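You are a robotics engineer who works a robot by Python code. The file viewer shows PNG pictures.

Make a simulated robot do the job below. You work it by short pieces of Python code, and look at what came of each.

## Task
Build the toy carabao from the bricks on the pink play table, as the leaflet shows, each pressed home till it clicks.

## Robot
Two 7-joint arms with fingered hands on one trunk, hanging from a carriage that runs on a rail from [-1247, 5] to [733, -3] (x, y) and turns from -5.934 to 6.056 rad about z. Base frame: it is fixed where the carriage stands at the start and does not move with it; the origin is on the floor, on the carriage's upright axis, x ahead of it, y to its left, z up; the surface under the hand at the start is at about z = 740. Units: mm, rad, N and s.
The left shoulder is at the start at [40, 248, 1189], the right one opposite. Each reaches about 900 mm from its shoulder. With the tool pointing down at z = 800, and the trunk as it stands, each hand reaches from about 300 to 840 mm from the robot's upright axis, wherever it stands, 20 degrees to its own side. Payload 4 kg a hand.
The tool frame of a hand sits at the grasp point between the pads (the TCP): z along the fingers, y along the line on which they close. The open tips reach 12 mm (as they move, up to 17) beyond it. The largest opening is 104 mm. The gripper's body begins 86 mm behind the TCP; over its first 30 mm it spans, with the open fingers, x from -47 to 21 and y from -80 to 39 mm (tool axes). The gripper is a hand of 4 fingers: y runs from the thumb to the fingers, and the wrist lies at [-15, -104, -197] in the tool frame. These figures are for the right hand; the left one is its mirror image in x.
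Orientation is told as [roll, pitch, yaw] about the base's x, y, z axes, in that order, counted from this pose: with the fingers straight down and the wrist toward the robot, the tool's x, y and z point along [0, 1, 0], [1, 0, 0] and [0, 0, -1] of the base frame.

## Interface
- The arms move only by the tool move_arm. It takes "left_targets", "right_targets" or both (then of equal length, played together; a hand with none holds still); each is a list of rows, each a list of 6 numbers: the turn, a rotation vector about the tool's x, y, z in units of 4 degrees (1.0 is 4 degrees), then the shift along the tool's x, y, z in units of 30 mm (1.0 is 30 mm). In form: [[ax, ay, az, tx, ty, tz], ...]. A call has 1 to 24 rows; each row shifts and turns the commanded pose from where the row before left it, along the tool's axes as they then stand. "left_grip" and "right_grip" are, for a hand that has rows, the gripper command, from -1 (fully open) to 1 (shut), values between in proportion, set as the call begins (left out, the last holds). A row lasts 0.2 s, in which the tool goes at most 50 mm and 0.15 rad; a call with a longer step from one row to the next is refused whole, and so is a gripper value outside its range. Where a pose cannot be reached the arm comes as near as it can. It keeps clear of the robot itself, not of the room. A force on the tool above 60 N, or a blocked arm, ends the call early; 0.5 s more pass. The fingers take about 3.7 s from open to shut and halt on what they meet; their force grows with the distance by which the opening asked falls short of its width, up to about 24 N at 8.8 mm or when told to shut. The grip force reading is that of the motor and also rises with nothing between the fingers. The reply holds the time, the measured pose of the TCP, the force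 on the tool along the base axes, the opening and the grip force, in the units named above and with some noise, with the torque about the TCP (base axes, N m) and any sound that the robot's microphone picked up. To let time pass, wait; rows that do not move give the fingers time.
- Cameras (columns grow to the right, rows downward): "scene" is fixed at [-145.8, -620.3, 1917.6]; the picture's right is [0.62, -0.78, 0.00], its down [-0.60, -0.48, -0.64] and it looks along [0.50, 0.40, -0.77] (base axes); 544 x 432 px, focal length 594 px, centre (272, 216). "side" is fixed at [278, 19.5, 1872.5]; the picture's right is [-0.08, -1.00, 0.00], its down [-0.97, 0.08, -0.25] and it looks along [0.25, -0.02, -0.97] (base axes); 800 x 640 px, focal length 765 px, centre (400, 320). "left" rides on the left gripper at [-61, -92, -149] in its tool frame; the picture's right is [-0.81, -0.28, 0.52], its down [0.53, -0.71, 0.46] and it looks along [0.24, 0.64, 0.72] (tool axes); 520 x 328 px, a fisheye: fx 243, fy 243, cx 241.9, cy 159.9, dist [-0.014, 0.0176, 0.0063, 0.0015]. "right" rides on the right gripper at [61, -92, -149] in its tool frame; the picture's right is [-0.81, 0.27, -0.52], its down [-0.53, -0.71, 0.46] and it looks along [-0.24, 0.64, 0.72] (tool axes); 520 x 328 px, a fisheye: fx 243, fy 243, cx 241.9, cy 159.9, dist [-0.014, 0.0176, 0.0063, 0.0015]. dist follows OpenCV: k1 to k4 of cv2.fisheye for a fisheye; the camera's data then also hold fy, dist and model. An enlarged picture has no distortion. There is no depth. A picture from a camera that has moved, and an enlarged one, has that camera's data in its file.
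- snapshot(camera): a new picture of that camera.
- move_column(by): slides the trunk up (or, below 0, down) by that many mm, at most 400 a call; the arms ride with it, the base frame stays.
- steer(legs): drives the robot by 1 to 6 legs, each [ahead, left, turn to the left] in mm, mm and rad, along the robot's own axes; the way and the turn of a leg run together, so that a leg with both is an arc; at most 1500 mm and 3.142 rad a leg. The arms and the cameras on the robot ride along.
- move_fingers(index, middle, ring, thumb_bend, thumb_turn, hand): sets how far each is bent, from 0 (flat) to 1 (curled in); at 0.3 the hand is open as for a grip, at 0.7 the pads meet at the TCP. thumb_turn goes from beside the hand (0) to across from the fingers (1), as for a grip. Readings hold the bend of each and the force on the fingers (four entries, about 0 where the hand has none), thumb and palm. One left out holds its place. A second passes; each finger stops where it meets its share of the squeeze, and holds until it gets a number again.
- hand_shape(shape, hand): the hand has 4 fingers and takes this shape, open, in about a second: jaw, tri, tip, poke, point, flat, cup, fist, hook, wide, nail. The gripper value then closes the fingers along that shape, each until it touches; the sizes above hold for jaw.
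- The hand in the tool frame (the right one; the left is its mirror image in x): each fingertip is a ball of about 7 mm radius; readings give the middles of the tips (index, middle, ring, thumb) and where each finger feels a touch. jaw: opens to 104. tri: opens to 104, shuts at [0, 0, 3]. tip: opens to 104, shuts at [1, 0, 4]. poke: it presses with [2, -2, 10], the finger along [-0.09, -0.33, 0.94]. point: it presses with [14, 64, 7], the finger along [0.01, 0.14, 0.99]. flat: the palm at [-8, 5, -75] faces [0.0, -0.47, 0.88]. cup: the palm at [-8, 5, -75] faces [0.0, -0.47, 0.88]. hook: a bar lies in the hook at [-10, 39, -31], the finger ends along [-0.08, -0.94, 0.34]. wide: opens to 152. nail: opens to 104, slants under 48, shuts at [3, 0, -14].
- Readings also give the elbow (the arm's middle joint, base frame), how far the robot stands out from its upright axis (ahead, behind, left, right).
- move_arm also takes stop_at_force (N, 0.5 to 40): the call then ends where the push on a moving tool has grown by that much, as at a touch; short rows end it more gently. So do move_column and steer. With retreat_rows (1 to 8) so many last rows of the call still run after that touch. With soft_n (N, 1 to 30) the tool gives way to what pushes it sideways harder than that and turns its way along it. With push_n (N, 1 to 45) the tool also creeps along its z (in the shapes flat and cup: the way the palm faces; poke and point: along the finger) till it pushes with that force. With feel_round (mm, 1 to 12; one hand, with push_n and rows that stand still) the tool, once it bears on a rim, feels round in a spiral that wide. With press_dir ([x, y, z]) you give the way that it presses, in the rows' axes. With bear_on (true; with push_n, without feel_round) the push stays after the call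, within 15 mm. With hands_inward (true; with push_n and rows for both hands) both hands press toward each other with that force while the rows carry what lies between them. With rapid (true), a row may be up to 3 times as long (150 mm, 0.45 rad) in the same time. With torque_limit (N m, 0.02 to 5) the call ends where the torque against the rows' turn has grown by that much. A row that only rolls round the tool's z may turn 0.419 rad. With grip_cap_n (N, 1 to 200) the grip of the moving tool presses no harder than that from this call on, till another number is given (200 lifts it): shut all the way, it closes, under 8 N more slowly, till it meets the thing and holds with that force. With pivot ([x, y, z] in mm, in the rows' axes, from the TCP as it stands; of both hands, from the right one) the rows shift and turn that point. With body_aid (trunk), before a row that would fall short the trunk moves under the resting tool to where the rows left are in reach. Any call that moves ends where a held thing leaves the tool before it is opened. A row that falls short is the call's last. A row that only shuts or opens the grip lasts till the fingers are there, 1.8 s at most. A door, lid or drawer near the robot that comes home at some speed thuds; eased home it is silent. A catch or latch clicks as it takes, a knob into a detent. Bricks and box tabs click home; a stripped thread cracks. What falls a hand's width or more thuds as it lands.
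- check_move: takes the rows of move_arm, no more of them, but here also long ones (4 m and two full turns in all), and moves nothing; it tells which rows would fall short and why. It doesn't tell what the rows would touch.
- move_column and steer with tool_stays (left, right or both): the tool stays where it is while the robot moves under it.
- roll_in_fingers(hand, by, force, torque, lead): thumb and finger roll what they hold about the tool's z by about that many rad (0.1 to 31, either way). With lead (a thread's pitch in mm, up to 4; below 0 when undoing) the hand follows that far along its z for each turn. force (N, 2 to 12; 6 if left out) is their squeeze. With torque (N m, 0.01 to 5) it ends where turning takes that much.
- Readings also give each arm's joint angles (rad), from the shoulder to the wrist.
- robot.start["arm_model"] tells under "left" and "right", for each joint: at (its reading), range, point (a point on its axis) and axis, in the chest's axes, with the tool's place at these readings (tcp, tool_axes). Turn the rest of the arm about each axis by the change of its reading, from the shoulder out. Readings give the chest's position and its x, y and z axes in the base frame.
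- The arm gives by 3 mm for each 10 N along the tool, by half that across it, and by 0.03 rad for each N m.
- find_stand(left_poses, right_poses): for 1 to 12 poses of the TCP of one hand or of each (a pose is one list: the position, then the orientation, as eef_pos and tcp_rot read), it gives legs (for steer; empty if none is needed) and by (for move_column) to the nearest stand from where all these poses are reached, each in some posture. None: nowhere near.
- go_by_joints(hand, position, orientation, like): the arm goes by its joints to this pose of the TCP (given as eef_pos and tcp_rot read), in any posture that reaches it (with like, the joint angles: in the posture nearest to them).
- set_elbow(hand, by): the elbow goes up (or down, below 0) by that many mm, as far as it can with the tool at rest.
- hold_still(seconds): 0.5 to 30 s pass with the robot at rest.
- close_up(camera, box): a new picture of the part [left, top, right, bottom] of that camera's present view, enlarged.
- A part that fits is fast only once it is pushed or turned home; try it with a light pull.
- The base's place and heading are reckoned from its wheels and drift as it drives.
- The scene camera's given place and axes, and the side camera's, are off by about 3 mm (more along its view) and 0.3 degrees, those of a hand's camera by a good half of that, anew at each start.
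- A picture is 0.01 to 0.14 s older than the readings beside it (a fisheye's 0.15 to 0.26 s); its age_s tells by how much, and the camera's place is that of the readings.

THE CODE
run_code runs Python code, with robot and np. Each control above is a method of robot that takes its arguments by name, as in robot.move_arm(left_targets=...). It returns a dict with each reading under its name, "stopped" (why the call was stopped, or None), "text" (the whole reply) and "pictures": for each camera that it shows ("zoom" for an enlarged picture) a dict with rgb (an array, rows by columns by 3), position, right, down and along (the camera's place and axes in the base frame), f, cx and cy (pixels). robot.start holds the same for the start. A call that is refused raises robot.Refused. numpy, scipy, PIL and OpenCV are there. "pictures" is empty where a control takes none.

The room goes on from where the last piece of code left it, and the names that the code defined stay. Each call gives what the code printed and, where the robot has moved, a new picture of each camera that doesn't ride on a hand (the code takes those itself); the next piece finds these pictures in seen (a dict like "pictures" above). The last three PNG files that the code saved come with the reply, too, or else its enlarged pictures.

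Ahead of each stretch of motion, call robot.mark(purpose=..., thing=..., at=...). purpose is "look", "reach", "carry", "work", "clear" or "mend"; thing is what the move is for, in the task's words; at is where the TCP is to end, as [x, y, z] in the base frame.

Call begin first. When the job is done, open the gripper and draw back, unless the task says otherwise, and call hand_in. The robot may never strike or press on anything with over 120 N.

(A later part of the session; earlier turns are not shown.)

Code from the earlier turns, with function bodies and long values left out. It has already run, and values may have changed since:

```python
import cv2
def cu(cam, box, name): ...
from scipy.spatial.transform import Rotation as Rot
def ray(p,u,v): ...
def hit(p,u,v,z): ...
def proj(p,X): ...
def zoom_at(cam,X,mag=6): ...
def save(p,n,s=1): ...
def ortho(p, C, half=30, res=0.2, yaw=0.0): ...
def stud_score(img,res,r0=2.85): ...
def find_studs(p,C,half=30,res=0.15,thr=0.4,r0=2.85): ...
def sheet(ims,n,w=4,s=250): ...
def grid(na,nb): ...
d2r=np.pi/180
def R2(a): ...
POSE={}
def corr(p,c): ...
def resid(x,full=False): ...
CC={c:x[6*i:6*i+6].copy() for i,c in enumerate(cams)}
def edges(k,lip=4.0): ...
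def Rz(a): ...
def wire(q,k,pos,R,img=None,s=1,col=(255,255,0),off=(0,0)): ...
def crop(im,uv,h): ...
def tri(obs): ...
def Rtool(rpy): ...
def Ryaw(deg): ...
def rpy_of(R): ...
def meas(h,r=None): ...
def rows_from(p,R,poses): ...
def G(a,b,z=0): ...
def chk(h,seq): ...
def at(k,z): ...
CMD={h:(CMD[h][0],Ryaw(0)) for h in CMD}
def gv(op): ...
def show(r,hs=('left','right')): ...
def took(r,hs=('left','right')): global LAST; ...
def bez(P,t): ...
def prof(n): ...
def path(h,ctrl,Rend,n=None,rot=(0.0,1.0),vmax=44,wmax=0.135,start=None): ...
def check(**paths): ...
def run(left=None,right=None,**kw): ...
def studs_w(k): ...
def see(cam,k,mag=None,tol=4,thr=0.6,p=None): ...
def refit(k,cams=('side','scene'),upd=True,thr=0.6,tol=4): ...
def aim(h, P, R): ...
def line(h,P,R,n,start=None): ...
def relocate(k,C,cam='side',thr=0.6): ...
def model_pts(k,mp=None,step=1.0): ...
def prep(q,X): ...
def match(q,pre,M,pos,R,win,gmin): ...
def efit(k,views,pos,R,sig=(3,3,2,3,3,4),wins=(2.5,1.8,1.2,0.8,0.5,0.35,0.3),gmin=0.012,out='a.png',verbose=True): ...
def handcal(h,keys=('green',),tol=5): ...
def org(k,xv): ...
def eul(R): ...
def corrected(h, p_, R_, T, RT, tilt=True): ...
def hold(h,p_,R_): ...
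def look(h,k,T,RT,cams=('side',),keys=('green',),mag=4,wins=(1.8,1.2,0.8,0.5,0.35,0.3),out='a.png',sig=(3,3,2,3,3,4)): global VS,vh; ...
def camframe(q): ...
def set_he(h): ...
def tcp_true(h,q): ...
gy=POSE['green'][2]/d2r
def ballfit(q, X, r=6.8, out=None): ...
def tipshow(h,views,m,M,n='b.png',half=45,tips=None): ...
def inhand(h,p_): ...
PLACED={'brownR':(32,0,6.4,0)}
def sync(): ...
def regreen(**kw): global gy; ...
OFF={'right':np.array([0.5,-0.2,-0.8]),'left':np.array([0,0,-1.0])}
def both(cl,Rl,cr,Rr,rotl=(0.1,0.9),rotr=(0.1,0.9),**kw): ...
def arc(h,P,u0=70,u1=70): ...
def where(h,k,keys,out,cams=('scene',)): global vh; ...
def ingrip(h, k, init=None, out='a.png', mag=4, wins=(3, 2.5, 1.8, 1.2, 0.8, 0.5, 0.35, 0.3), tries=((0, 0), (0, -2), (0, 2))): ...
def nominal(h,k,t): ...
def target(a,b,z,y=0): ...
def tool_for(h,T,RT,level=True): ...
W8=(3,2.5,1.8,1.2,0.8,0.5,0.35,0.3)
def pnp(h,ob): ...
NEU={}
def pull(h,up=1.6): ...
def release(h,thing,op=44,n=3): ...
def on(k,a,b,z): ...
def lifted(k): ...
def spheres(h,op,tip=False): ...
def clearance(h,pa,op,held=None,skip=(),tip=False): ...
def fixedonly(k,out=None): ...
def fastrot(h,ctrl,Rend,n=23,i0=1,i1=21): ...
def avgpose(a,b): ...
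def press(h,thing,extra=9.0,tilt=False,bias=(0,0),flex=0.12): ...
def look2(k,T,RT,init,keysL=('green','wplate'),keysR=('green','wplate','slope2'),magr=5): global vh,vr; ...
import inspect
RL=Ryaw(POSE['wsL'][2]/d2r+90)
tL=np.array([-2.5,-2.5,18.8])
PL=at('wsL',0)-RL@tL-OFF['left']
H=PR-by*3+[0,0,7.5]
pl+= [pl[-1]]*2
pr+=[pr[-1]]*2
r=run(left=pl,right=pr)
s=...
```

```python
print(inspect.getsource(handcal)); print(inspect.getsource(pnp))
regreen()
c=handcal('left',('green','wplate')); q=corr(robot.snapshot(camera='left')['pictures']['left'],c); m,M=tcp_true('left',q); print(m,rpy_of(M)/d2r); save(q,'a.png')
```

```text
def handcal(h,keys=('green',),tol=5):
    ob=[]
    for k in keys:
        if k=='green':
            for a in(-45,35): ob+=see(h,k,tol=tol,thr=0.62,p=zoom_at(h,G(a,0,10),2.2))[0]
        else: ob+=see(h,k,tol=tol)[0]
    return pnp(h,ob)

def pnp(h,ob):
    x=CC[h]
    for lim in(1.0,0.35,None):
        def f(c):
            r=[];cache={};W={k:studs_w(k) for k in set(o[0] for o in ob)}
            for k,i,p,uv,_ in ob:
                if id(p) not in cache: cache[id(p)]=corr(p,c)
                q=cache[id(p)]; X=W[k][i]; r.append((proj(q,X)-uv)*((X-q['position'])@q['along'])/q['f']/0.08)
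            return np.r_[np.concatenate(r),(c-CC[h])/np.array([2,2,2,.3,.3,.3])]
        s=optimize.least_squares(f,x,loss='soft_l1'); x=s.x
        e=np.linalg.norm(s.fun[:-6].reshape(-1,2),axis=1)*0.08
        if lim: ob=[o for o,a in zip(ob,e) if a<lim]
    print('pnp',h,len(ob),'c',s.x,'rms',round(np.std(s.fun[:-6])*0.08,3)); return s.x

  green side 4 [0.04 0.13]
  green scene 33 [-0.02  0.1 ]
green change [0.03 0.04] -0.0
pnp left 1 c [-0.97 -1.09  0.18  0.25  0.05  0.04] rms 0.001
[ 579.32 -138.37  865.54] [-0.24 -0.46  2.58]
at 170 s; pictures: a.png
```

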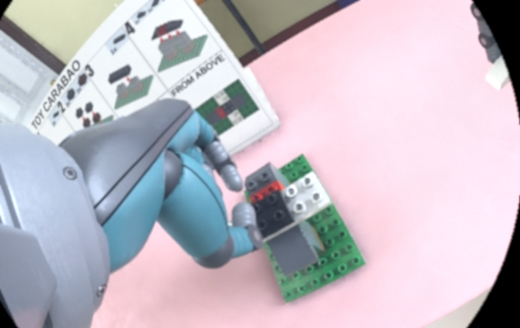

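```python
q=corr(zoom_at('left',G(-16,0,70),2.5),CC['left'])
im=np.ascontiguousarray(cv2.resize(q['rgb'],None,fx=2,fy=2))
for k in('green','wplate','black','slope2'):
    for a in proj(q,studs_w(k))*2: cv2.circle(im,(int(a[0]),int(a[1])),3,(255,0,0) if k!='green' else (255,255,0),-1)
save(im,'a.png')
try:
    c=handcal('left',('green','wplate'),tol=7.5); q=corr(robot.snapshot(camera='left')['pictures']['left'],c); m,M=tcp_true('left',q); print(m,rpy_of(M)/d2r)
except Exception as e: print(e)
```

```text
pnp left 33 c [6.05 3.62 0.26 0.06 0.09 0.14] rms 0.081
[ 573.73 -141.57  859.46] [-0.15 -0.26  2.59]
at 170 s; pictures: a.png
```

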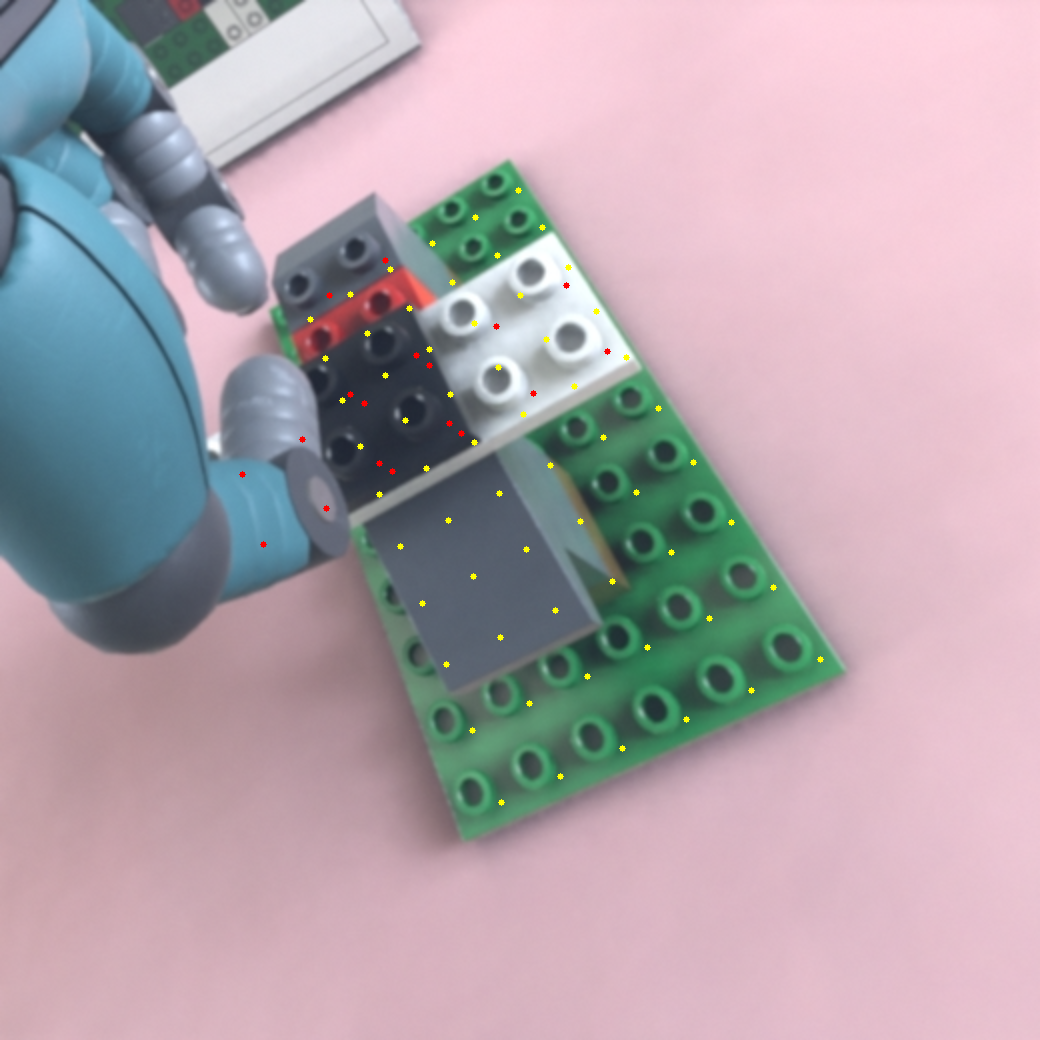

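```python
CMD['left']=(np.array([577.4,-137,863.7]),Rtool(np.array([-0.08,-0.15,2.73])*d2r))
CMD['right']=(np.array([560.4,-385.9,862.2]),Rtool(np.array([0,-0.03,-0.84])*d2r))
T,RT=target(-8,-32,89.6,90); PR,RR=tool_for('right',T,RT); by=Rz(gy*d2r)@np.array([0,1.,0])
H=PR-by*3.5+[0,0,10]
s0=CMD['left'][0]
pl=path('left',[s0+[0,25,25],s0+[0,150,35],PL+[0,-100,90],PL+[0,0,80],PL+[0,0,40]],RL,rot=(0.2,0.9))
n=len(pl)
pr=[CMD['right']]*3+path('right',[CMD['right'][0]+[5,60,12],H+[0,-40,20],H+[0,-3,12],H],RR,n=n-3)
pl+= [pl[-1]]*1; pr+=[pr[-1]]*1
print(len(pl),[round(float(np.linalg.norm(a[0]-b[0]))) for a,b in zip(pl,pr)])
c1=clearance('right',pr,14,'wsR',tip=True); c2=clearance('left',pl,60,None,tip=True)
if c1>3 and c2>5 and check(left=pl,right=pr):
    robot.mark(purpose='carry',thing='white 1x2 slope (right horn); left hand reaches for the other horn',at=H.tolist())
    r=run(left=pl,right=pr,left_grip=gv(60))
    if not r['stopped']:
        robot.mark(purpose='reach',thing='white 1x2 slope (left horn)',at=PL.tolist())
        took(robot.hand_shape(shape='tip',hand='left'))
```

```text
17 [252, 266, 295, 334, 367, 392, 413, 434, 455, 476, 497, 512, 522, 525, 524, 524, 524]
clearance right {'wplate': (5.9, 16), 'black': (3.3, 16), 'red': (13.1, 16), 'slope3': (13.3, 15), 'slope2': (21.1, 15)}
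clearance left {'wplate': (22.3, 0), 'black': (17.1, 0), 'slope3': (24.5, 0)}
check: 17 rows; every row is in reach
t 173.8 stopped: None
left pos [619.9, 335.8, 797.3] rot [  0.    -0.23 -17.02] F [-0.2, 0.5, 0.7] T [-0.02, -0.01, 0.0] gap 60.3 ff 0.1 [0.0, 0.1, 0.0, 0.0, 0.1, 0.1] 
   tips [[0.1, 37.2, -5.7], [8.2, -3.5, -46.7], [24.8, -6.7, -55.1], [0.4, -38.4, -6.3]] q [1.168, 1.031, -1.546, 1.499, 1.166, -0.609, 0.337]
right pos [584.9, -186.2, 857.5] rot [0.29 0.   2.29] F [0.3, 0.3, -0.4] T [-0.03, -0.03, -0.02] gap 11.2 ff 10.5 [9.9, 0.0, 0.1, 0.0, 9.9, 0.0] 
   tips [[1.5, 9.7, 4.2], [-9.2, -1.3, -59.1], [-24.5, -4.1, -65.2], [0.2, -15.5, 2.8]] q [0.894, 0.803, -1.101, 1.82, 0.618, -1.216, 0.934]
  * right_touch : [[1.5, 5.9, 4.4], None, None, [-0.2, -9.3, 3.3]]
  * left joints allow a turn about the tool's z of : [1.571, -2.618]
  * right joints allow a turn about the tool's z of : [2.269, -3.491]
    left meas-cmd [0.82 2.16 0.3 ] [-0.07 -0.22 -0.06]
    right meas-cmd [ 0.7  -0.77  0.73] [0.29 0.01 0.21]
t 174.7 stopped: None
left pos [619.9, 335.8, 797.5] rot [  0.    -0.11 -17.02] F [-0.2, 0.6, 0.3] T [0.04, 0.02, 0.0] gap 101.6 ff 0.0 [0.0, 0.0, 0.1, 0.0, 0.0, 0.0] 
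   tips [[0.4, 57.9, 2.4], [8.2, -3.5, -46.7], [24.8, -6.7, -55.1], [-0.1, -59.3, 2.0]] q [1.168, 1.031, -1.546, 1.499, 1.166, -0.609, 0.337]
right pos [584.8, -186.3, 857.6] rot [0.29 0.   2.29] F [-0.1, -0.7, -0.6] T [0.01, -0.02, 0.01] gap 11.6 ff 10.3 [9.7, 0.0, 0.0, 0.0, 9.6, 0.0] 
   tips [[0.9, 11.3, 3.9], [-9.2, -1.3, -59.1], [-24.5, -4.1, -65.2], [-0.4, -15.4, 2.1]] q [0.894, 0.803, -1.101, 1.822, 0.618, -1.216, 0.934]
  * right_touch : [[0.9, 5.8, 4.6], None, None, [-0.5, -8.9, 3.0]]
at 175 s; pictures: scene, side
```

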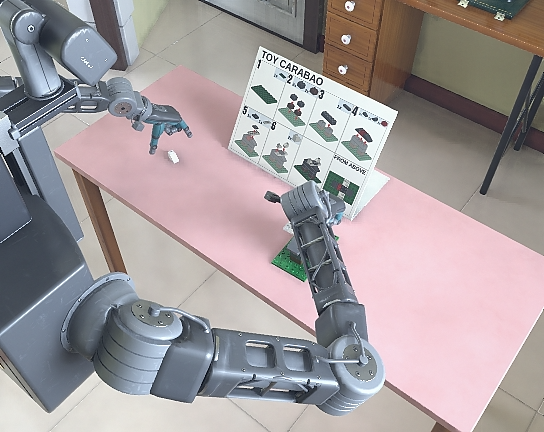

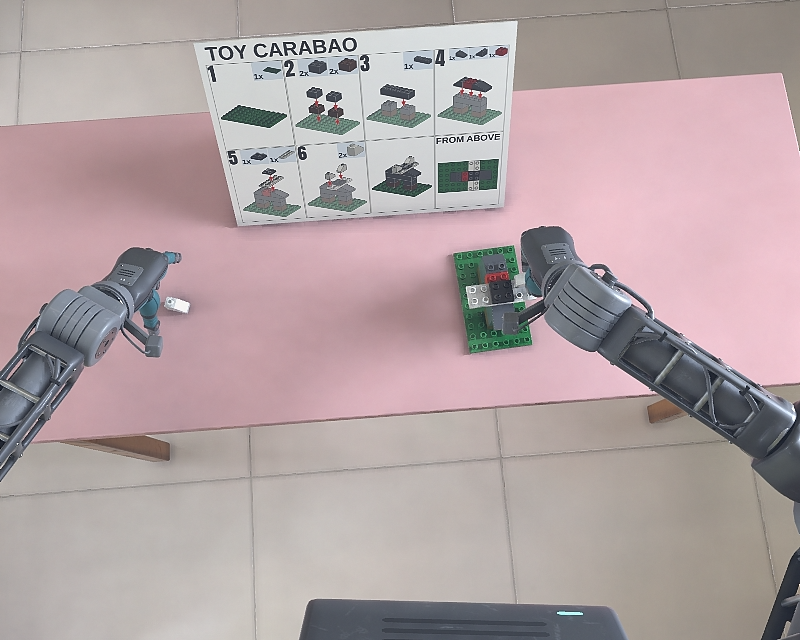

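```python
regreen(); T,RT=target(-8,-32,89.6,90)
p_,R_=look('right','wsR',T,RT,cams=('side',),keys=('green','wplate','slope2'),wins=W8,mag=4)
mR,MR=inhand('right',p_); fixedonly('wsR')
# left hand relative to wsL
q=corr(zoom_at('left',at('wsL',10),4),CC['left']); 
p1,R1,n=efit('wsL',[q],at('wsL',0),Rz(POSE['wsL'][2]),wins=(4,)+tuple(W8),out='b.png',sig=(3,3,1.5,0.4,0.4,1))
m,M=tcp_true('left',q); print('apparent',p1-at('wsL',0),eul(R1),'tcp',m,'true-cmd',m-(p1-at('wsL',0))-CMD['left'][0])
```

```text
green side 28 [-0.02  0.03]
  green scene 13 [-0.03  0.04]
green change [-0.02  0.01] -0.02
pnp right 49 c [0.65 2.08 2.7  0.17 0.01 0.1 ] rms 0.104
fit wsR dx [ 1.27  0.74 -0.26  0.1   0.68  0.29] sd [0.25 0.12 0.43 0.36 0.27 0.25] inliers [(84, 211)]
  hand only: off [ 1.39 -3.35 10.58] rot [1.79 1.68 0.55]
fit wsR dx [ 0.55 -0.26 -0.94  0.06  0.23  0.03] sd [0.09 0.05 0.17 0.25 0.22 0.19] inliers [(83, 211), (61, 211)]
  all: off [ 1.89 -3.59  9.65] rot [1.85 1.91 0.58]
  in hand [ 2.76 -1.95 18.87]
true tcp [ 585.57 -185.49  857.4 ] [ 0.1  -0.21  2.27] in hand [ 2.05 -2.82 18.65] true-cmd [ 1.37 -0.07  0.62]
fit wsR dx [-0.15  0.18  0.44 -1.42 -0.24 -0.41] sd [0.51 0.32 1.73 0.53 0.35 0.3 ] inliers [(64, 211)]
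  fixed only: off [ 1.78 -3.65 10.07] rot [0.42 1.68 0.13]
fit wsL dx [-0.94  0.66  2.42 -0.14 -0.61 -0.03] sd [0.13 0.05 0.25 0.22 0.17 0.15] inliers [(150, 211)]
apparent [-0.84  0.63  2.42] [   0.63    0.04 -106.99] tcp [617.41 335.34 798.42] true-cmd [-0.83  1.07 -1.  ]
at 175 s; pictures: a.png, b.png
```

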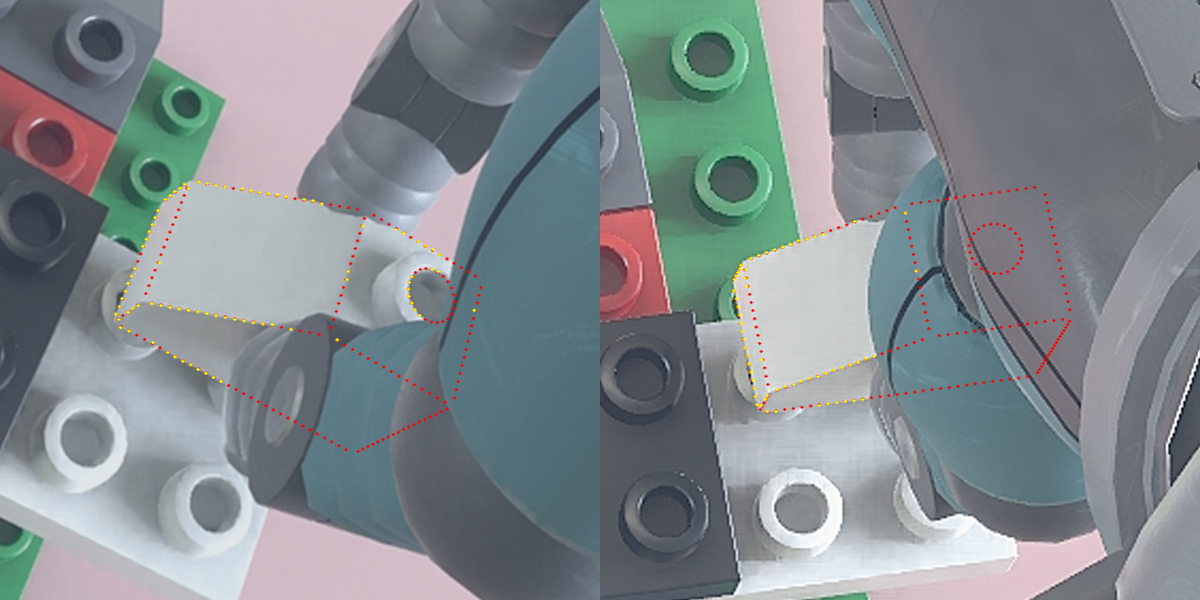

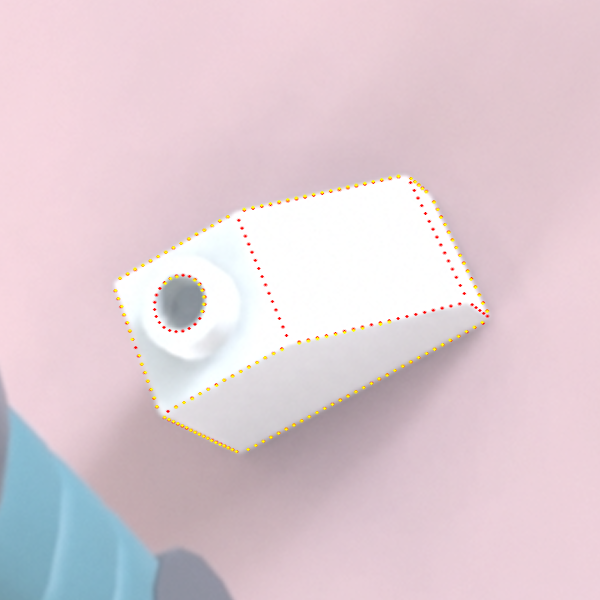

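```python
R_=Rot.from_rotvec(np.array([1.3,1.6,0.4])*d2r).as_matrix()@RT
D=RT@R_.T; P=CMD['right'][0]+(T+D@(mR-p_))-mR; R=D@CMD['right'][1]
OFF['left']=np.array([-0.8,1.3,0.0]); PL=at('wsL',0)-RL@tL-OFF['left']
pl=line('left',PL,RL,12)
E=P+[0,0,5.4]-by*0.2
pr=path('right',[E+[0,0,2.5]-by*0.5,E],R,n=6)
robot.mark(purpose='carry',thing='white 1x2 slope (right horn); left hand reaches for the other horn',at=E.tolist())
r=run(left=pl,right=pr,left_grip=gv(34))
```

```text
t 177.4 stopped: None
left pos [618.1, 332.4, 756.4] rot [  0.    -0.11 -17.02] F [-0.1, -0.6, -0.5] T [-0.02, 0.02, 0.0] gap 33.6 ff 0.1 [0.1, 0.0, 0.0, 0.1, 0.0, 0.0] 
   tips [[1.0, 24.2, 4.1], [8.2, -3.5, -46.7], [24.8, -6.7, -55.1], [-0.2, -25.6, 3.6]] q [1.133, 0.984, -1.59, 1.429, 1.14, -0.532, 0.354]
right pos [582.3, -182.1, 853.2] rot [-1.03 -1.32  1.83] F [-0.5, 0.2, 0.7] T [-0.01, 0.0, -0.01] gap 11.6 ff 10.8 [9.7, 0.0, 0.0, 0.0, 9.6, 0.0] 
   tips [[0.9, 11.3, 3.9], [-9.2, -1.3, -59.1], [-24.5, -4.1, -65.2], [-0.4, -15.4, 2.1]] q [0.904, 0.799, -1.138, 1.84, 0.567, -1.223, 0.977]
  * right_touch : [[0.8, 6.3, 3.9], None, None, [-0.4, -8.8, 2.8]]
  * left joints allow a turn about the tool's z of : [0.0, -2.443]
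  * right joints allow a turn about the tool's z of : [2.269, -3.491]
    left meas-cmd [-0.28 -0.24 -1.9 ] [-0.03 -0.11 -0.06]
    right meas-cmd [ 0.52 -0.47  0.56] [0.31 0.25 0.14]
at 177 s; pictures: scene, side
```

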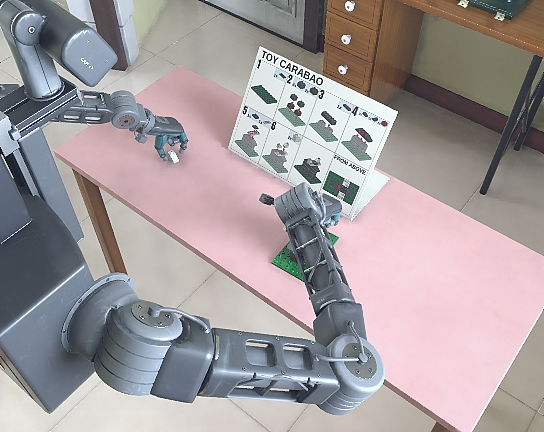

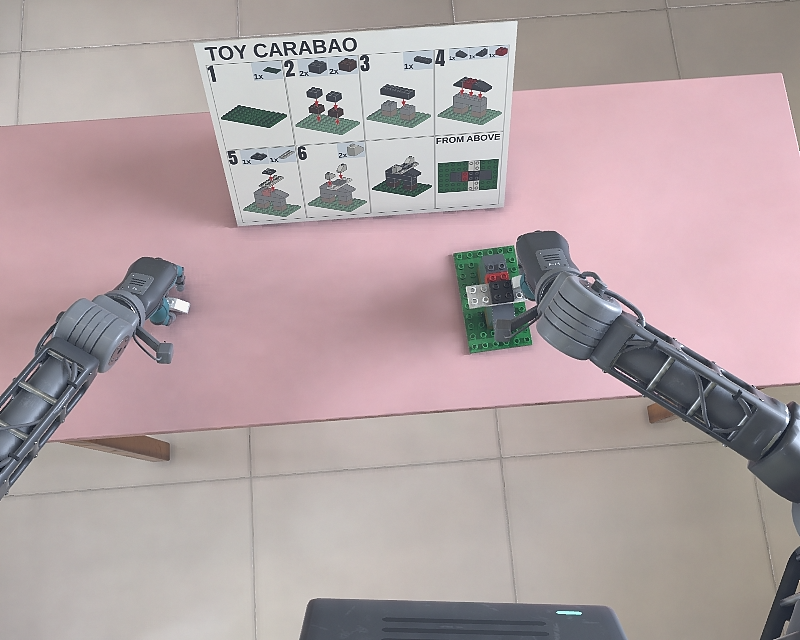

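```python
regreen(); T,RT=target(-8,-32,89.6,90)
p_,R_=look('right','wsR',T,RT,cams=('side',),keys=('green','wplate','slope2'),wins=W8,mag=4)
mR,MR=inhand('right',p_); fixedonly('wsR')
q=corr(zoom_at('left',at('wsL',10),3),CC['left']); 
p1,R1,n=efit('wsL',[q],at('wsL',0),Rz(POSE['wsL'][2]),wins=(4,)+tuple(W8),out='b.png',sig=(3,3,1.5,0.4,0.4,1))
m,M=tcp_true('left',q); print('apparent',p1-at('wsL',0),eul(R1),'in hand',M.T@(p1-m),'true-cmd',m-(p1-at('wsL',0))-CMD['left'][0])
tipshow('left',[corr(zoom_at(c_,m,6),CC[c_]) for c_ in('side','scene')],m-(p1-at('wsL',0)),M,'c.png',55)
```

```text
green side 25 [0.01 0.02]
  green scene 13 [0. 0.]
green change [ 0.01 -0.  ] -0.0
pnp right 53 c [ 1.83  1.61  3.03  0.18 -0.02 -0.03] rms 0.089
fit wsR dx [ 0.05  0.11  0.25  0.94 -0.02  0.63] sd [0.27 0.13 0.44 0.41 0.28 0.3 ] inliers [(87, 211)]
  hand only: off [-0.09  0.47  5.39] rot [1.51 0.53 0.72]
fit wsR dx [ 0.52 -0.23 -0.93  0.83  0.36  0.17] sd [0.08 0.04 0.15 0.24 0.23 0.22] inliers [(77, 211), (58, 211)]
  all: off [0.37 0.38 4.47] rot [2.34 0.87 0.91]
  in hand [ 2.93 -1.45 19.55]
true tcp [ 583.36 -181.53  852.77] [-1.19 -1.58  1.82] in hand [ 2.44 -2.61 19.09] true-cmd [1.57 0.1  0.13]
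fit wsR dx [-0.4   0.24  0.93  0.11  0.01 -0.83] sd [0.5  0.31 1.7  0.34 0.42 0.33] inliers [(68, 211)]
  fixed only: off [-0.03  0.64  5.4 ] rot [2.46 0.89 0.08]
fit wsL dx [-0.92  1.44  1.37 -0.52 -0.43 -0.35] sd [0.19 0.05 0.3  0.2  0.17 0.19] inliers [(124, 211)]
apparent [-0.85  1.35  1.37] [   0.57   -0.37 -107.31] in hand [-1.94 -3.24 17.76] true-cmd [-0.28  0.52 -1.03]
at 177 s; pictures: a.png, b.png, c.png
```

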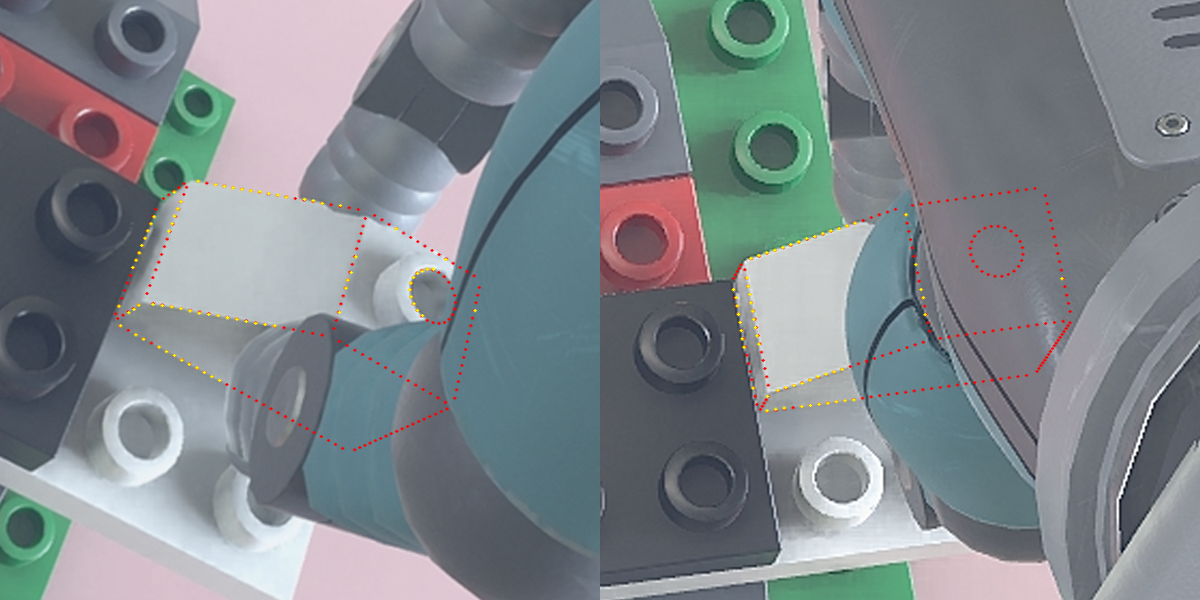

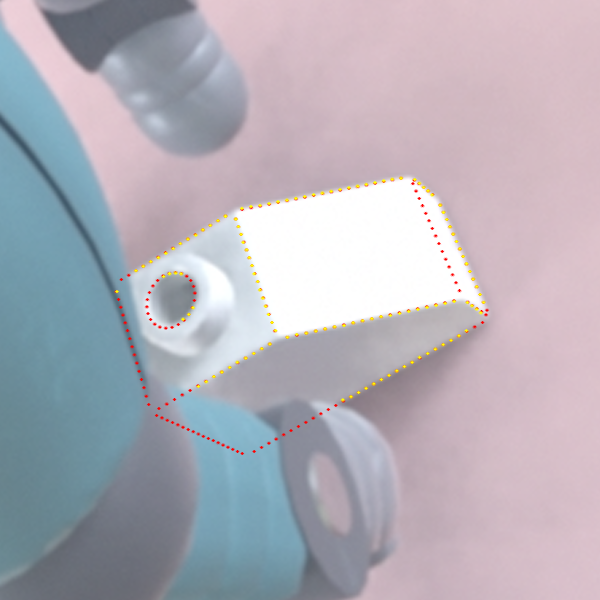

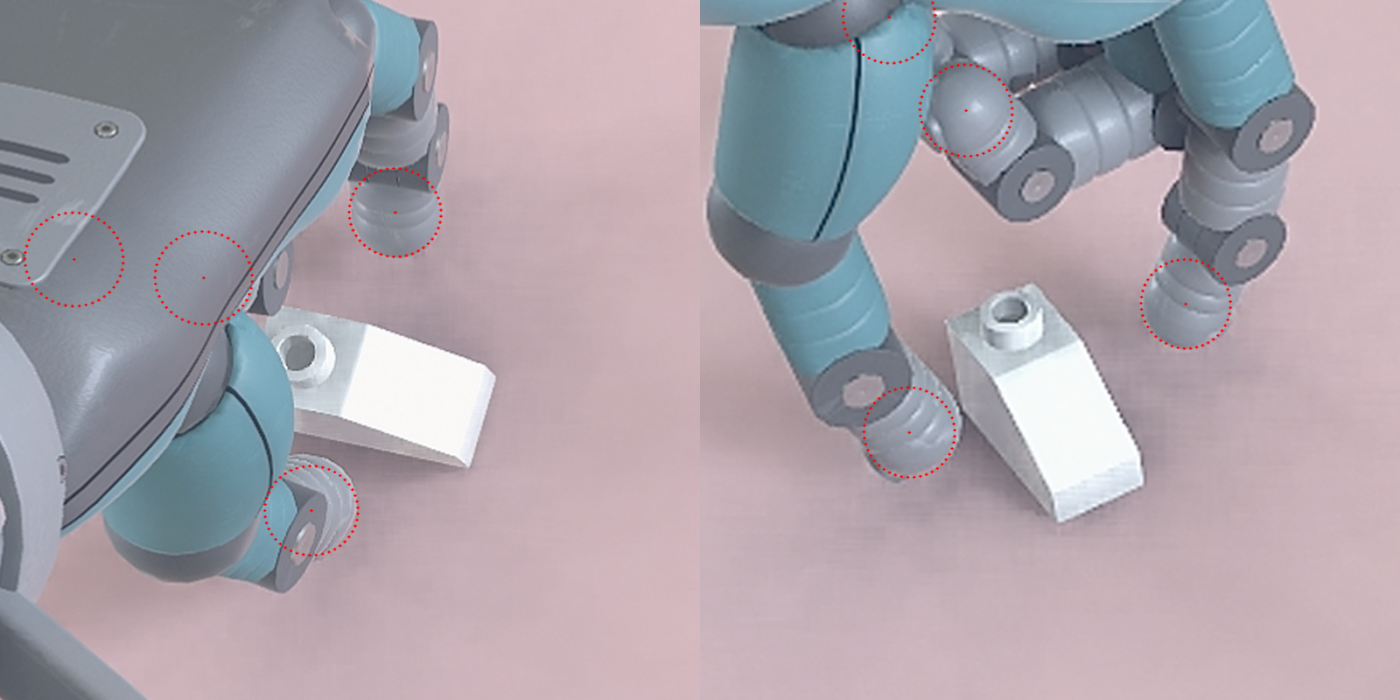

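```python
pe=mR+MR@np.array([2.25,-2.85,18.5]); print(pe-T)
P=CMD['right'][0]+(T-pe); R=CMD['right'][1]; NEU['right']=(P,R)
uR=P-np.array([40,-248,0]); uR[2]=0; uR/=np.linalg.norm(uR)
pr=[(P+[0,0,z]-uR*0.12*max(0,2-z),R) for z in (4.8,4.0,2.5,1.0,-1,-3,-5,-6)]
pl=line('left',PL+[0,0,0.8]+RL@[0.4,0,0],RL,2)
robot.mark(purpose='work',thing='white 1x2 slope (right horn)',at=P.tolist())
r=run(left=pl,right=pr,left_grip=1,grip_cap_n=10.5); print(r.get('heard'))
```

```text
[0.12 0.2  5.05]
t 180.8 stopped: None
left pos [619.8, 333.4, 758.7] rot [  0.    -0.23 -17.02] F [0.3, -0.3, 0.6] T [0.0, 0.0, 0.02] gap 13.4 ff 10.7 [9.7, 0.0, 0.0, 0.1, 9.7, 0.0] 
   tips [[-1.1, 13.2, 4.2], [8.5, -2.2, -58.2], [24.7, -5.2, -65.3], [0.7, -11.8, 1.7]] q [1.134, 0.986, -1.588, 1.433, 1.141, -0.534, 0.354]
right pos [582.4, -182.6, 846.4] rot [-1.03 -1.66  1.89] F [0.6, 0.2, 7.4] T [0.01, -0.03, 0.01] gap 12.3 ff 10.3 [11.3, 0.1, 0.0, 0.0, 10.4, 0.0] 
   tips [[0.9, 11.3, 3.9], [-9.2, -1.3, -59.1], [-24.5, -4.1, -65.2], [-0.4, -14.1, 2.1]] q [0.888, 0.801, -1.141, 1.838, 0.55, -1.208, 0.986]
  * left_touch : [[-0.4, 8.3, 3.9], None, None, [0.1, -6.8, 2.9]]
  * right_touch : [[1.8, 7.4, 4.3], None, None, [-0.2, -8.7, 2.0]]
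  * left joints allow a turn about the tool's z of : [0.0, -2.618]
  * right joints allow a turn about the tool's z of : [2.269, -3.491]
  * heard : click
    left meas-cmd [ 1.3   0.38 -0.4 ] [-0.07 -0.22 -0.06]
    right meas-cmd [ 1.68 -0.66  4.81] [ 0.32 -0.1   0.2 ]
click
at 181 s; pictures: scene, side
```

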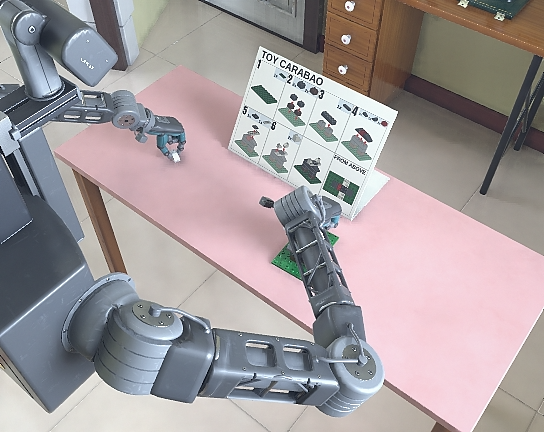

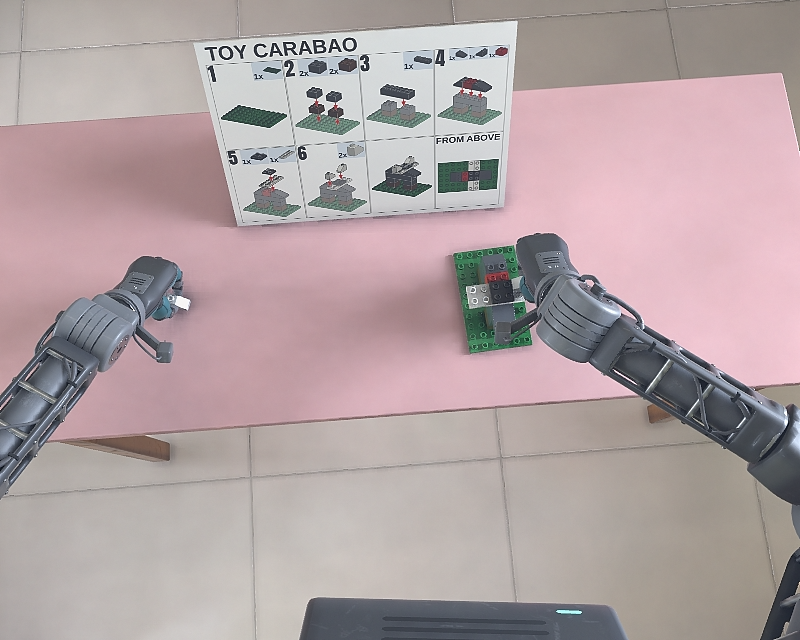

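```python
regreen(); T,RT=target(-8,-32,89.6,90); hold('right',T,RT)
p_,R_=look('right','wsR',T,RT,cams=('side',),keys=('green','wplate','slope2'),wins=(1.2,0.8,0.5,0.35,0.3),mag=4)
mR,MR=inhand('right',p_); fixedonly('wsR')
ingrip('left','wsL',nominal('left','wsL',[-2.3,0.8,18.5]),'b.png')
vs=[corr(zoom_at(c_,at('wsL',10),6),CC[c_]) for c_ in('side','scene')]
pw,Rw,_=efit('wsL',vs,at('wsL',0)+RL@[0,3.8,0],Rz(POSE['wsL'][2]),wins=W8,out='c.png',sig=(3,3,0.5,2,2,4)); print(pw,eul(Rw), RL.T@(pw-CMD['left'][0]))
```

```text
green side 26 [-0.02  0.05]
  green scene 14 [-0.03  0.01]
green change [-0.02  0.01] -0.01
pnp right 59 c [1.2  1.98 2.77 0.09 0.03 0.06] rms 0.109
fit wsR dx [ 0.27 -0.11 -0.68  1.39 -0.41  0.68] sd [0.35 0.14 0.52 0.68 0.33 0.49] inliers [(71, 211)]
  hand only: off [ 0.34  0.12 -0.68] rot [ 1.39 -0.42  0.67]
fit wsR dx [ 0.06 -0.1  -0.06 -0.68 -0.12 -0.3 ] sd [0.08 0.04 0.14 0.3  0.27 0.21] inliers [(72, 211), (59, 211)]
  all: off [ 0.42 -0.09 -0.74] rot [ 0.71 -0.54  0.38]
  in hand [ 2.95 -1.6  17.95]
true tcp [ 582.95 -181.77  845.85] [-1.11 -1.88  1.86] in hand [ 2.16 -2.23 17.39] true-cmd [2.24 0.17 4.26]
fit wsR dx [-0.2   0.09  0.86 -4.1  -0.37 -0.7 ] sd [0.51 0.31 1.72 0.31 0.49 0.36] inliers [(68, 211)]
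  fixed only: off [ 0.27 -0.69  0.13] rot [-3.39 -0.9  -0.27]
fit wsL dx [-0.09 -0.02  0.14  0.08 -0.08  0.05] sd [0.28 0.05 0.43 0.29 0.3  0.25] inliers [(97, 211)]
left wsL in hand [-1.67  0.29 17.12] rot vs nominal (tool axes) [ 0.76 -0.37  1.18]
fit wsL dx [ 0.95 -0.11  1.03  0.58  1.36 -0.9 ] sd [0.04 0.04 0.07 0.17 0.16 0.12] inliers [(130, 211), (112, 211)]
[618.82 331.15 740.54] [  -1.48    0.15 -107.86] [-1.69  0.85 18.56]
at 181 s; pictures: a.png, b.png, c.png
```

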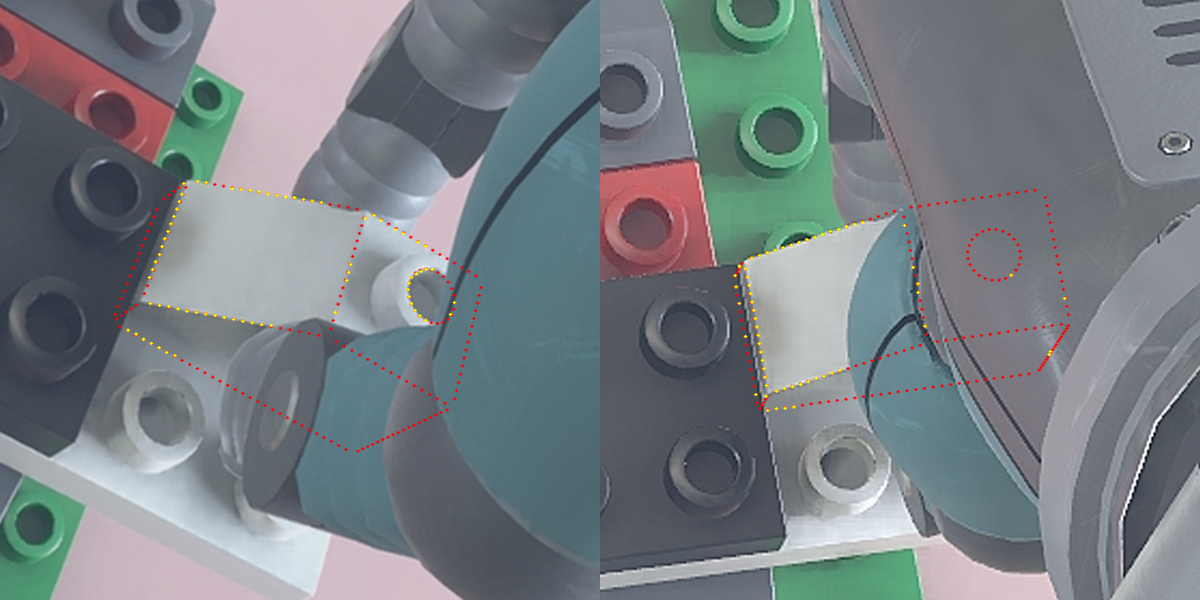

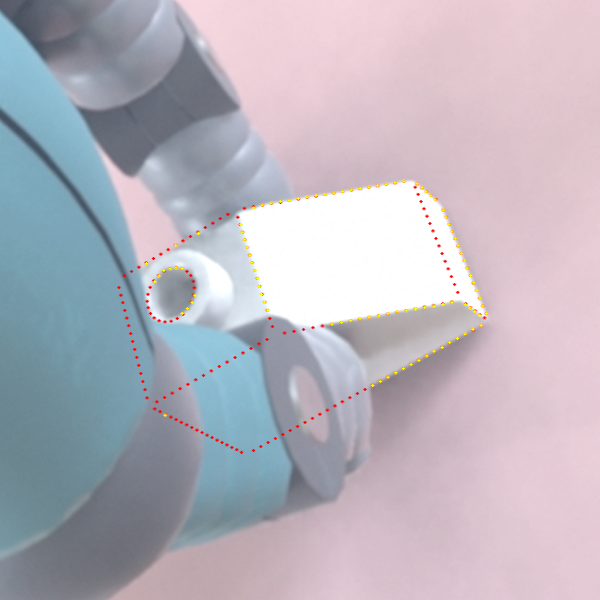

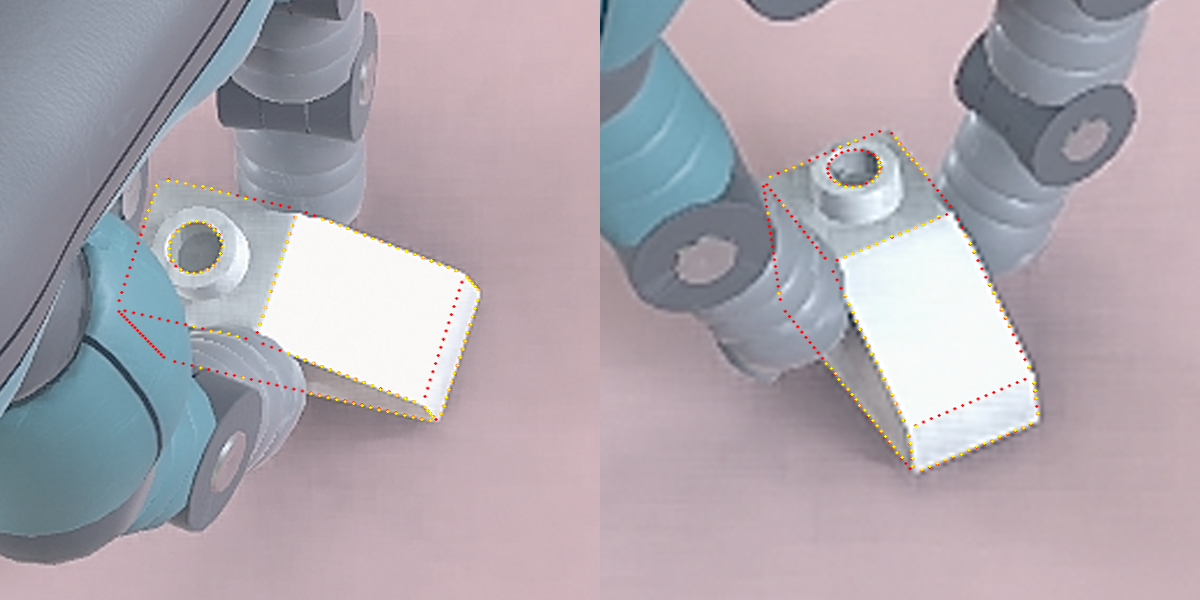

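```python
PLACED['wsR']=(-8,-32,89.6,90); sync()
P,R=NEU['right']
robot.mark(purpose='work',thing='white 1x2 slope (right horn), light pull',at=(P+[0,0,2.5]).tolist())
r=run(right=line('right',P+[0,0,2.5],R,4),left=line('left',CMD['left'][0]+[0,-4,35],RL,4))
```

```text
t 182.8 stopped: None
left pos [616.8, 329.9, 793.6] rot [  0.    -0.11 -17.02] F [0.1, 1.0, 1.3] T [-0.02, -0.02, 0.01] gap 13.4 ff 10.2 [9.7, 0.0, 0.0, 0.0, 9.6, 0.1] 
   tips [[-1.1, 13.2, 4.2], [8.5, -2.2, -58.2], [24.7, -5.2, -65.3], [0.7, -11.8, 1.7]] q [1.175, 1.025, -1.559, 1.506, 1.148, -0.609, 0.363]
right pos [581.5, -183.1, 849.6] rot [-1.26 -1.38  1.89] F [-0.6, -0.1, -0.2] T [-0.04, -0.02, 0.0] gap 12.0 ff 10.3 [9.8, 0.1, 0.1, 0.1, 10.0, 0.1] 
   tips [[0.9, 11.3, 3.9], [-9.2, -1.3, -59.1], [-24.5, -4.1, -65.2], [-0.4, -14.1, 2.1]] q [0.894, 0.805, -1.134, 1.841, 0.56, -1.218, 0.977]
  * left_touch : [[-1.0, 7.9, 3.6], None, None, [0.5, -7.3, 3.6]]
  * right_touch : [[1.0, 7.3, 4.2], None, None, [-0.3, -8.6, 2.4]]
  * left joints allow a turn about the tool's z of : [1.571, -2.618]
  * right joints allow a turn about the tool's z of : [2.269, -3.491]
    left meas-cmd [-1.7   0.88 -0.5 ] [-0.03 -0.11 -0.06]
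    right meas-cmd [-0.17 -1.28 -0.49] [0.09 0.18 0.19]
at 183 s; pictures: scene, side
```

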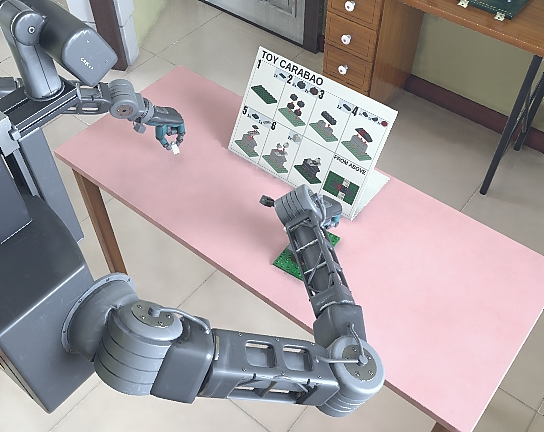

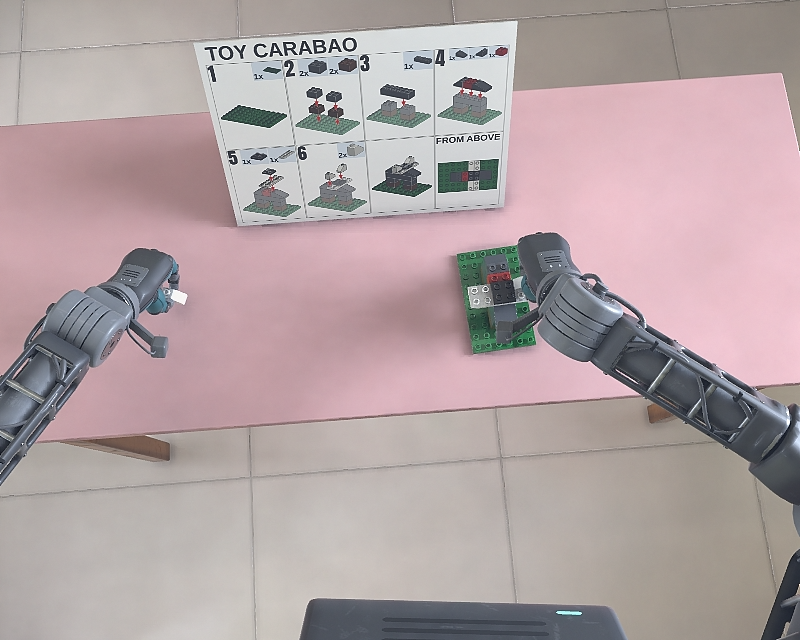

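```python
lifted('wsR'); lifted('wplate')
ingrip('left','wsL',None,'b.png'); save(zoom_at('right',T+[0,0,8],4),'c.png')
```

```text
fit green dx [-1.49 -2.35  2.07 -2.32  0.05 -0.11] sd [0.02 0.02 0.04 0.06 0.02 0.02] inliers [(307, 2053), (283, 2217)]
fit wsR dx [-0.06  0.12 -1.49  1.4  -1.7   0.53] sd [0.08 0.05 0.2  0.38 0.56 0.3 ] inliers [(37, 211), (9, 224)]
plate lift under piece 3.31 | piece off its seat [ 0.25  0.41 -1.48] [ 1.39 -1.7   0.51]
fit green dx [-1.47 -2.53  2.1  -2.    0.05  0.04] sd [0.02 0.02 0.04 0.06 0.02 0.02] inliers [(344, 2053), (273, 2217)]
fit wplate dx [ 0.09  0.38  0.09  0.16 -0.13 -0.14] sd [0.03 0.04 0.11 0.15 0.18 0.05] inliers [(206, 645), (36, 681)]
plate lift under piece 2.09 | piece off its seat [0.12 0.38 0.11] [ 0.16 -0.13 -0.14]
fit wsL dx [-0.04 -0.    0.06  0.06  0.    0.06] sd [0.27 0.05 0.4  0.26 0.28 0.25] inliers [(102, 211)]
left wsL in hand [-1.55  0.51 17.73] rot vs nominal (tool axes) [ 0.23  0.01 -0.11]
at 183 s; pictures: a.png, b.png, c.png
```

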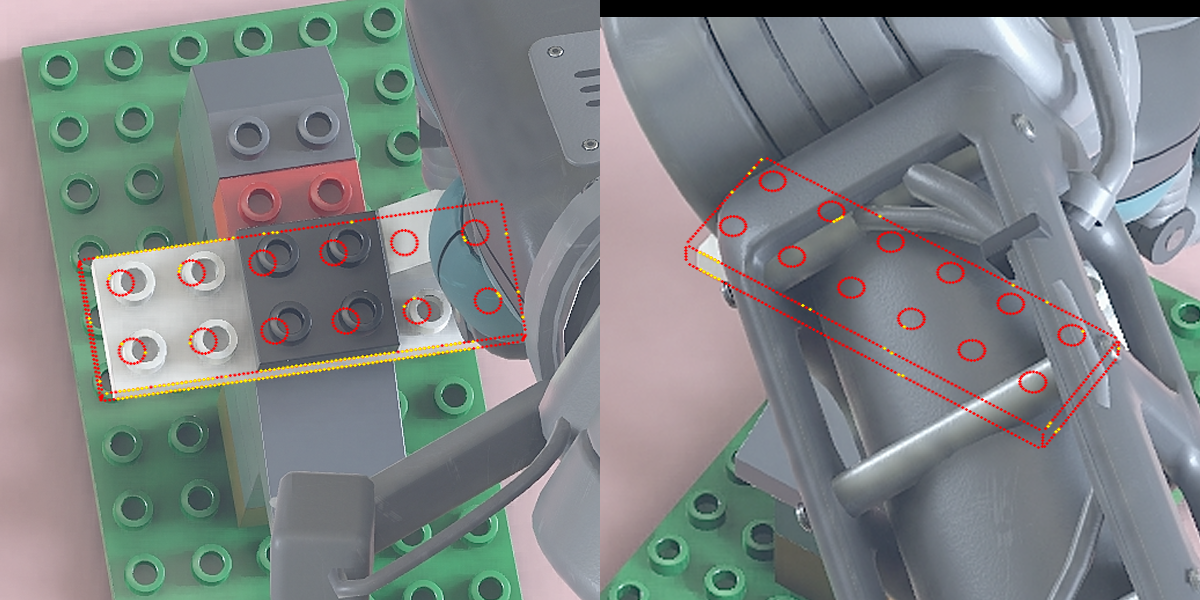

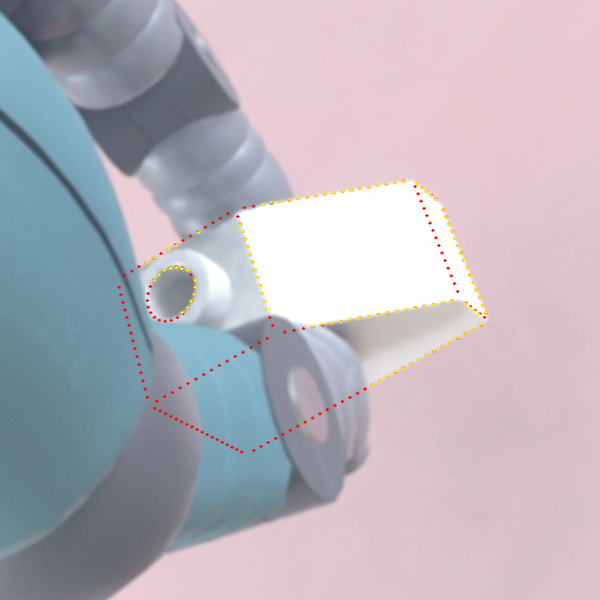

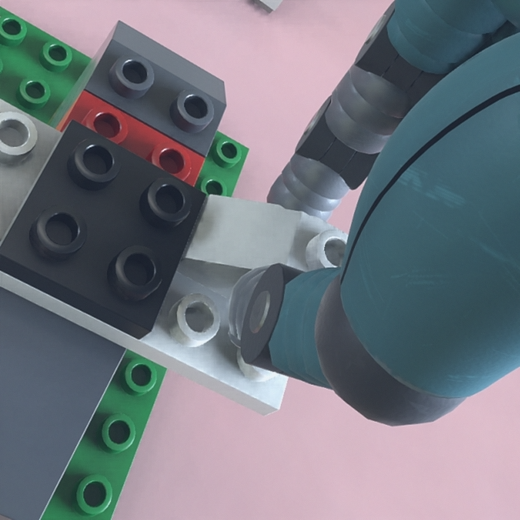

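```python
P,R=NEU['right']; P=P+[0,0,-0.3]
robot.mark(purpose='clear',thing='white 1x2 slope (right horn)',at=(P+[0,0,30]).tolist())
r=run(right=[(P,R)]*4+line('right',P+[0,-3,26],R,3,start=(P,R)),right_grip=gv(32))
```

```text
t 184.5 stopped: None
right pos [581.8, -186.0, 873.4] rot [-1.26 -1.38  1.89] F [0.2, -0.3, -0.6] T [0.0, 0.02, 0.01] gap 33.6 ff 0.0 [0.0, 0.1, 0.0, 0.0, 0.0, 0.0] 
   tips [[0.6, 22.9, 3.6], [-9.1, -3.9, -47.3], [-24.3, -7.0, -56.1], [0.0, -24.5, 3.0]] q [0.92, 0.815, -1.108, 1.869, 0.597, -1.26, 0.962]
  * left_touch : [[-0.6, 8.5, 3.2], None, None, [-1.1, -7.3, 3.0]]
  * right joints allow a turn about the tool's z of : [2.269, -3.491]
    right meas-cmd [ 0.13 -1.18  0.11] [0.09 0.18 0.19]
at 185 s; pictures: scene, side
```

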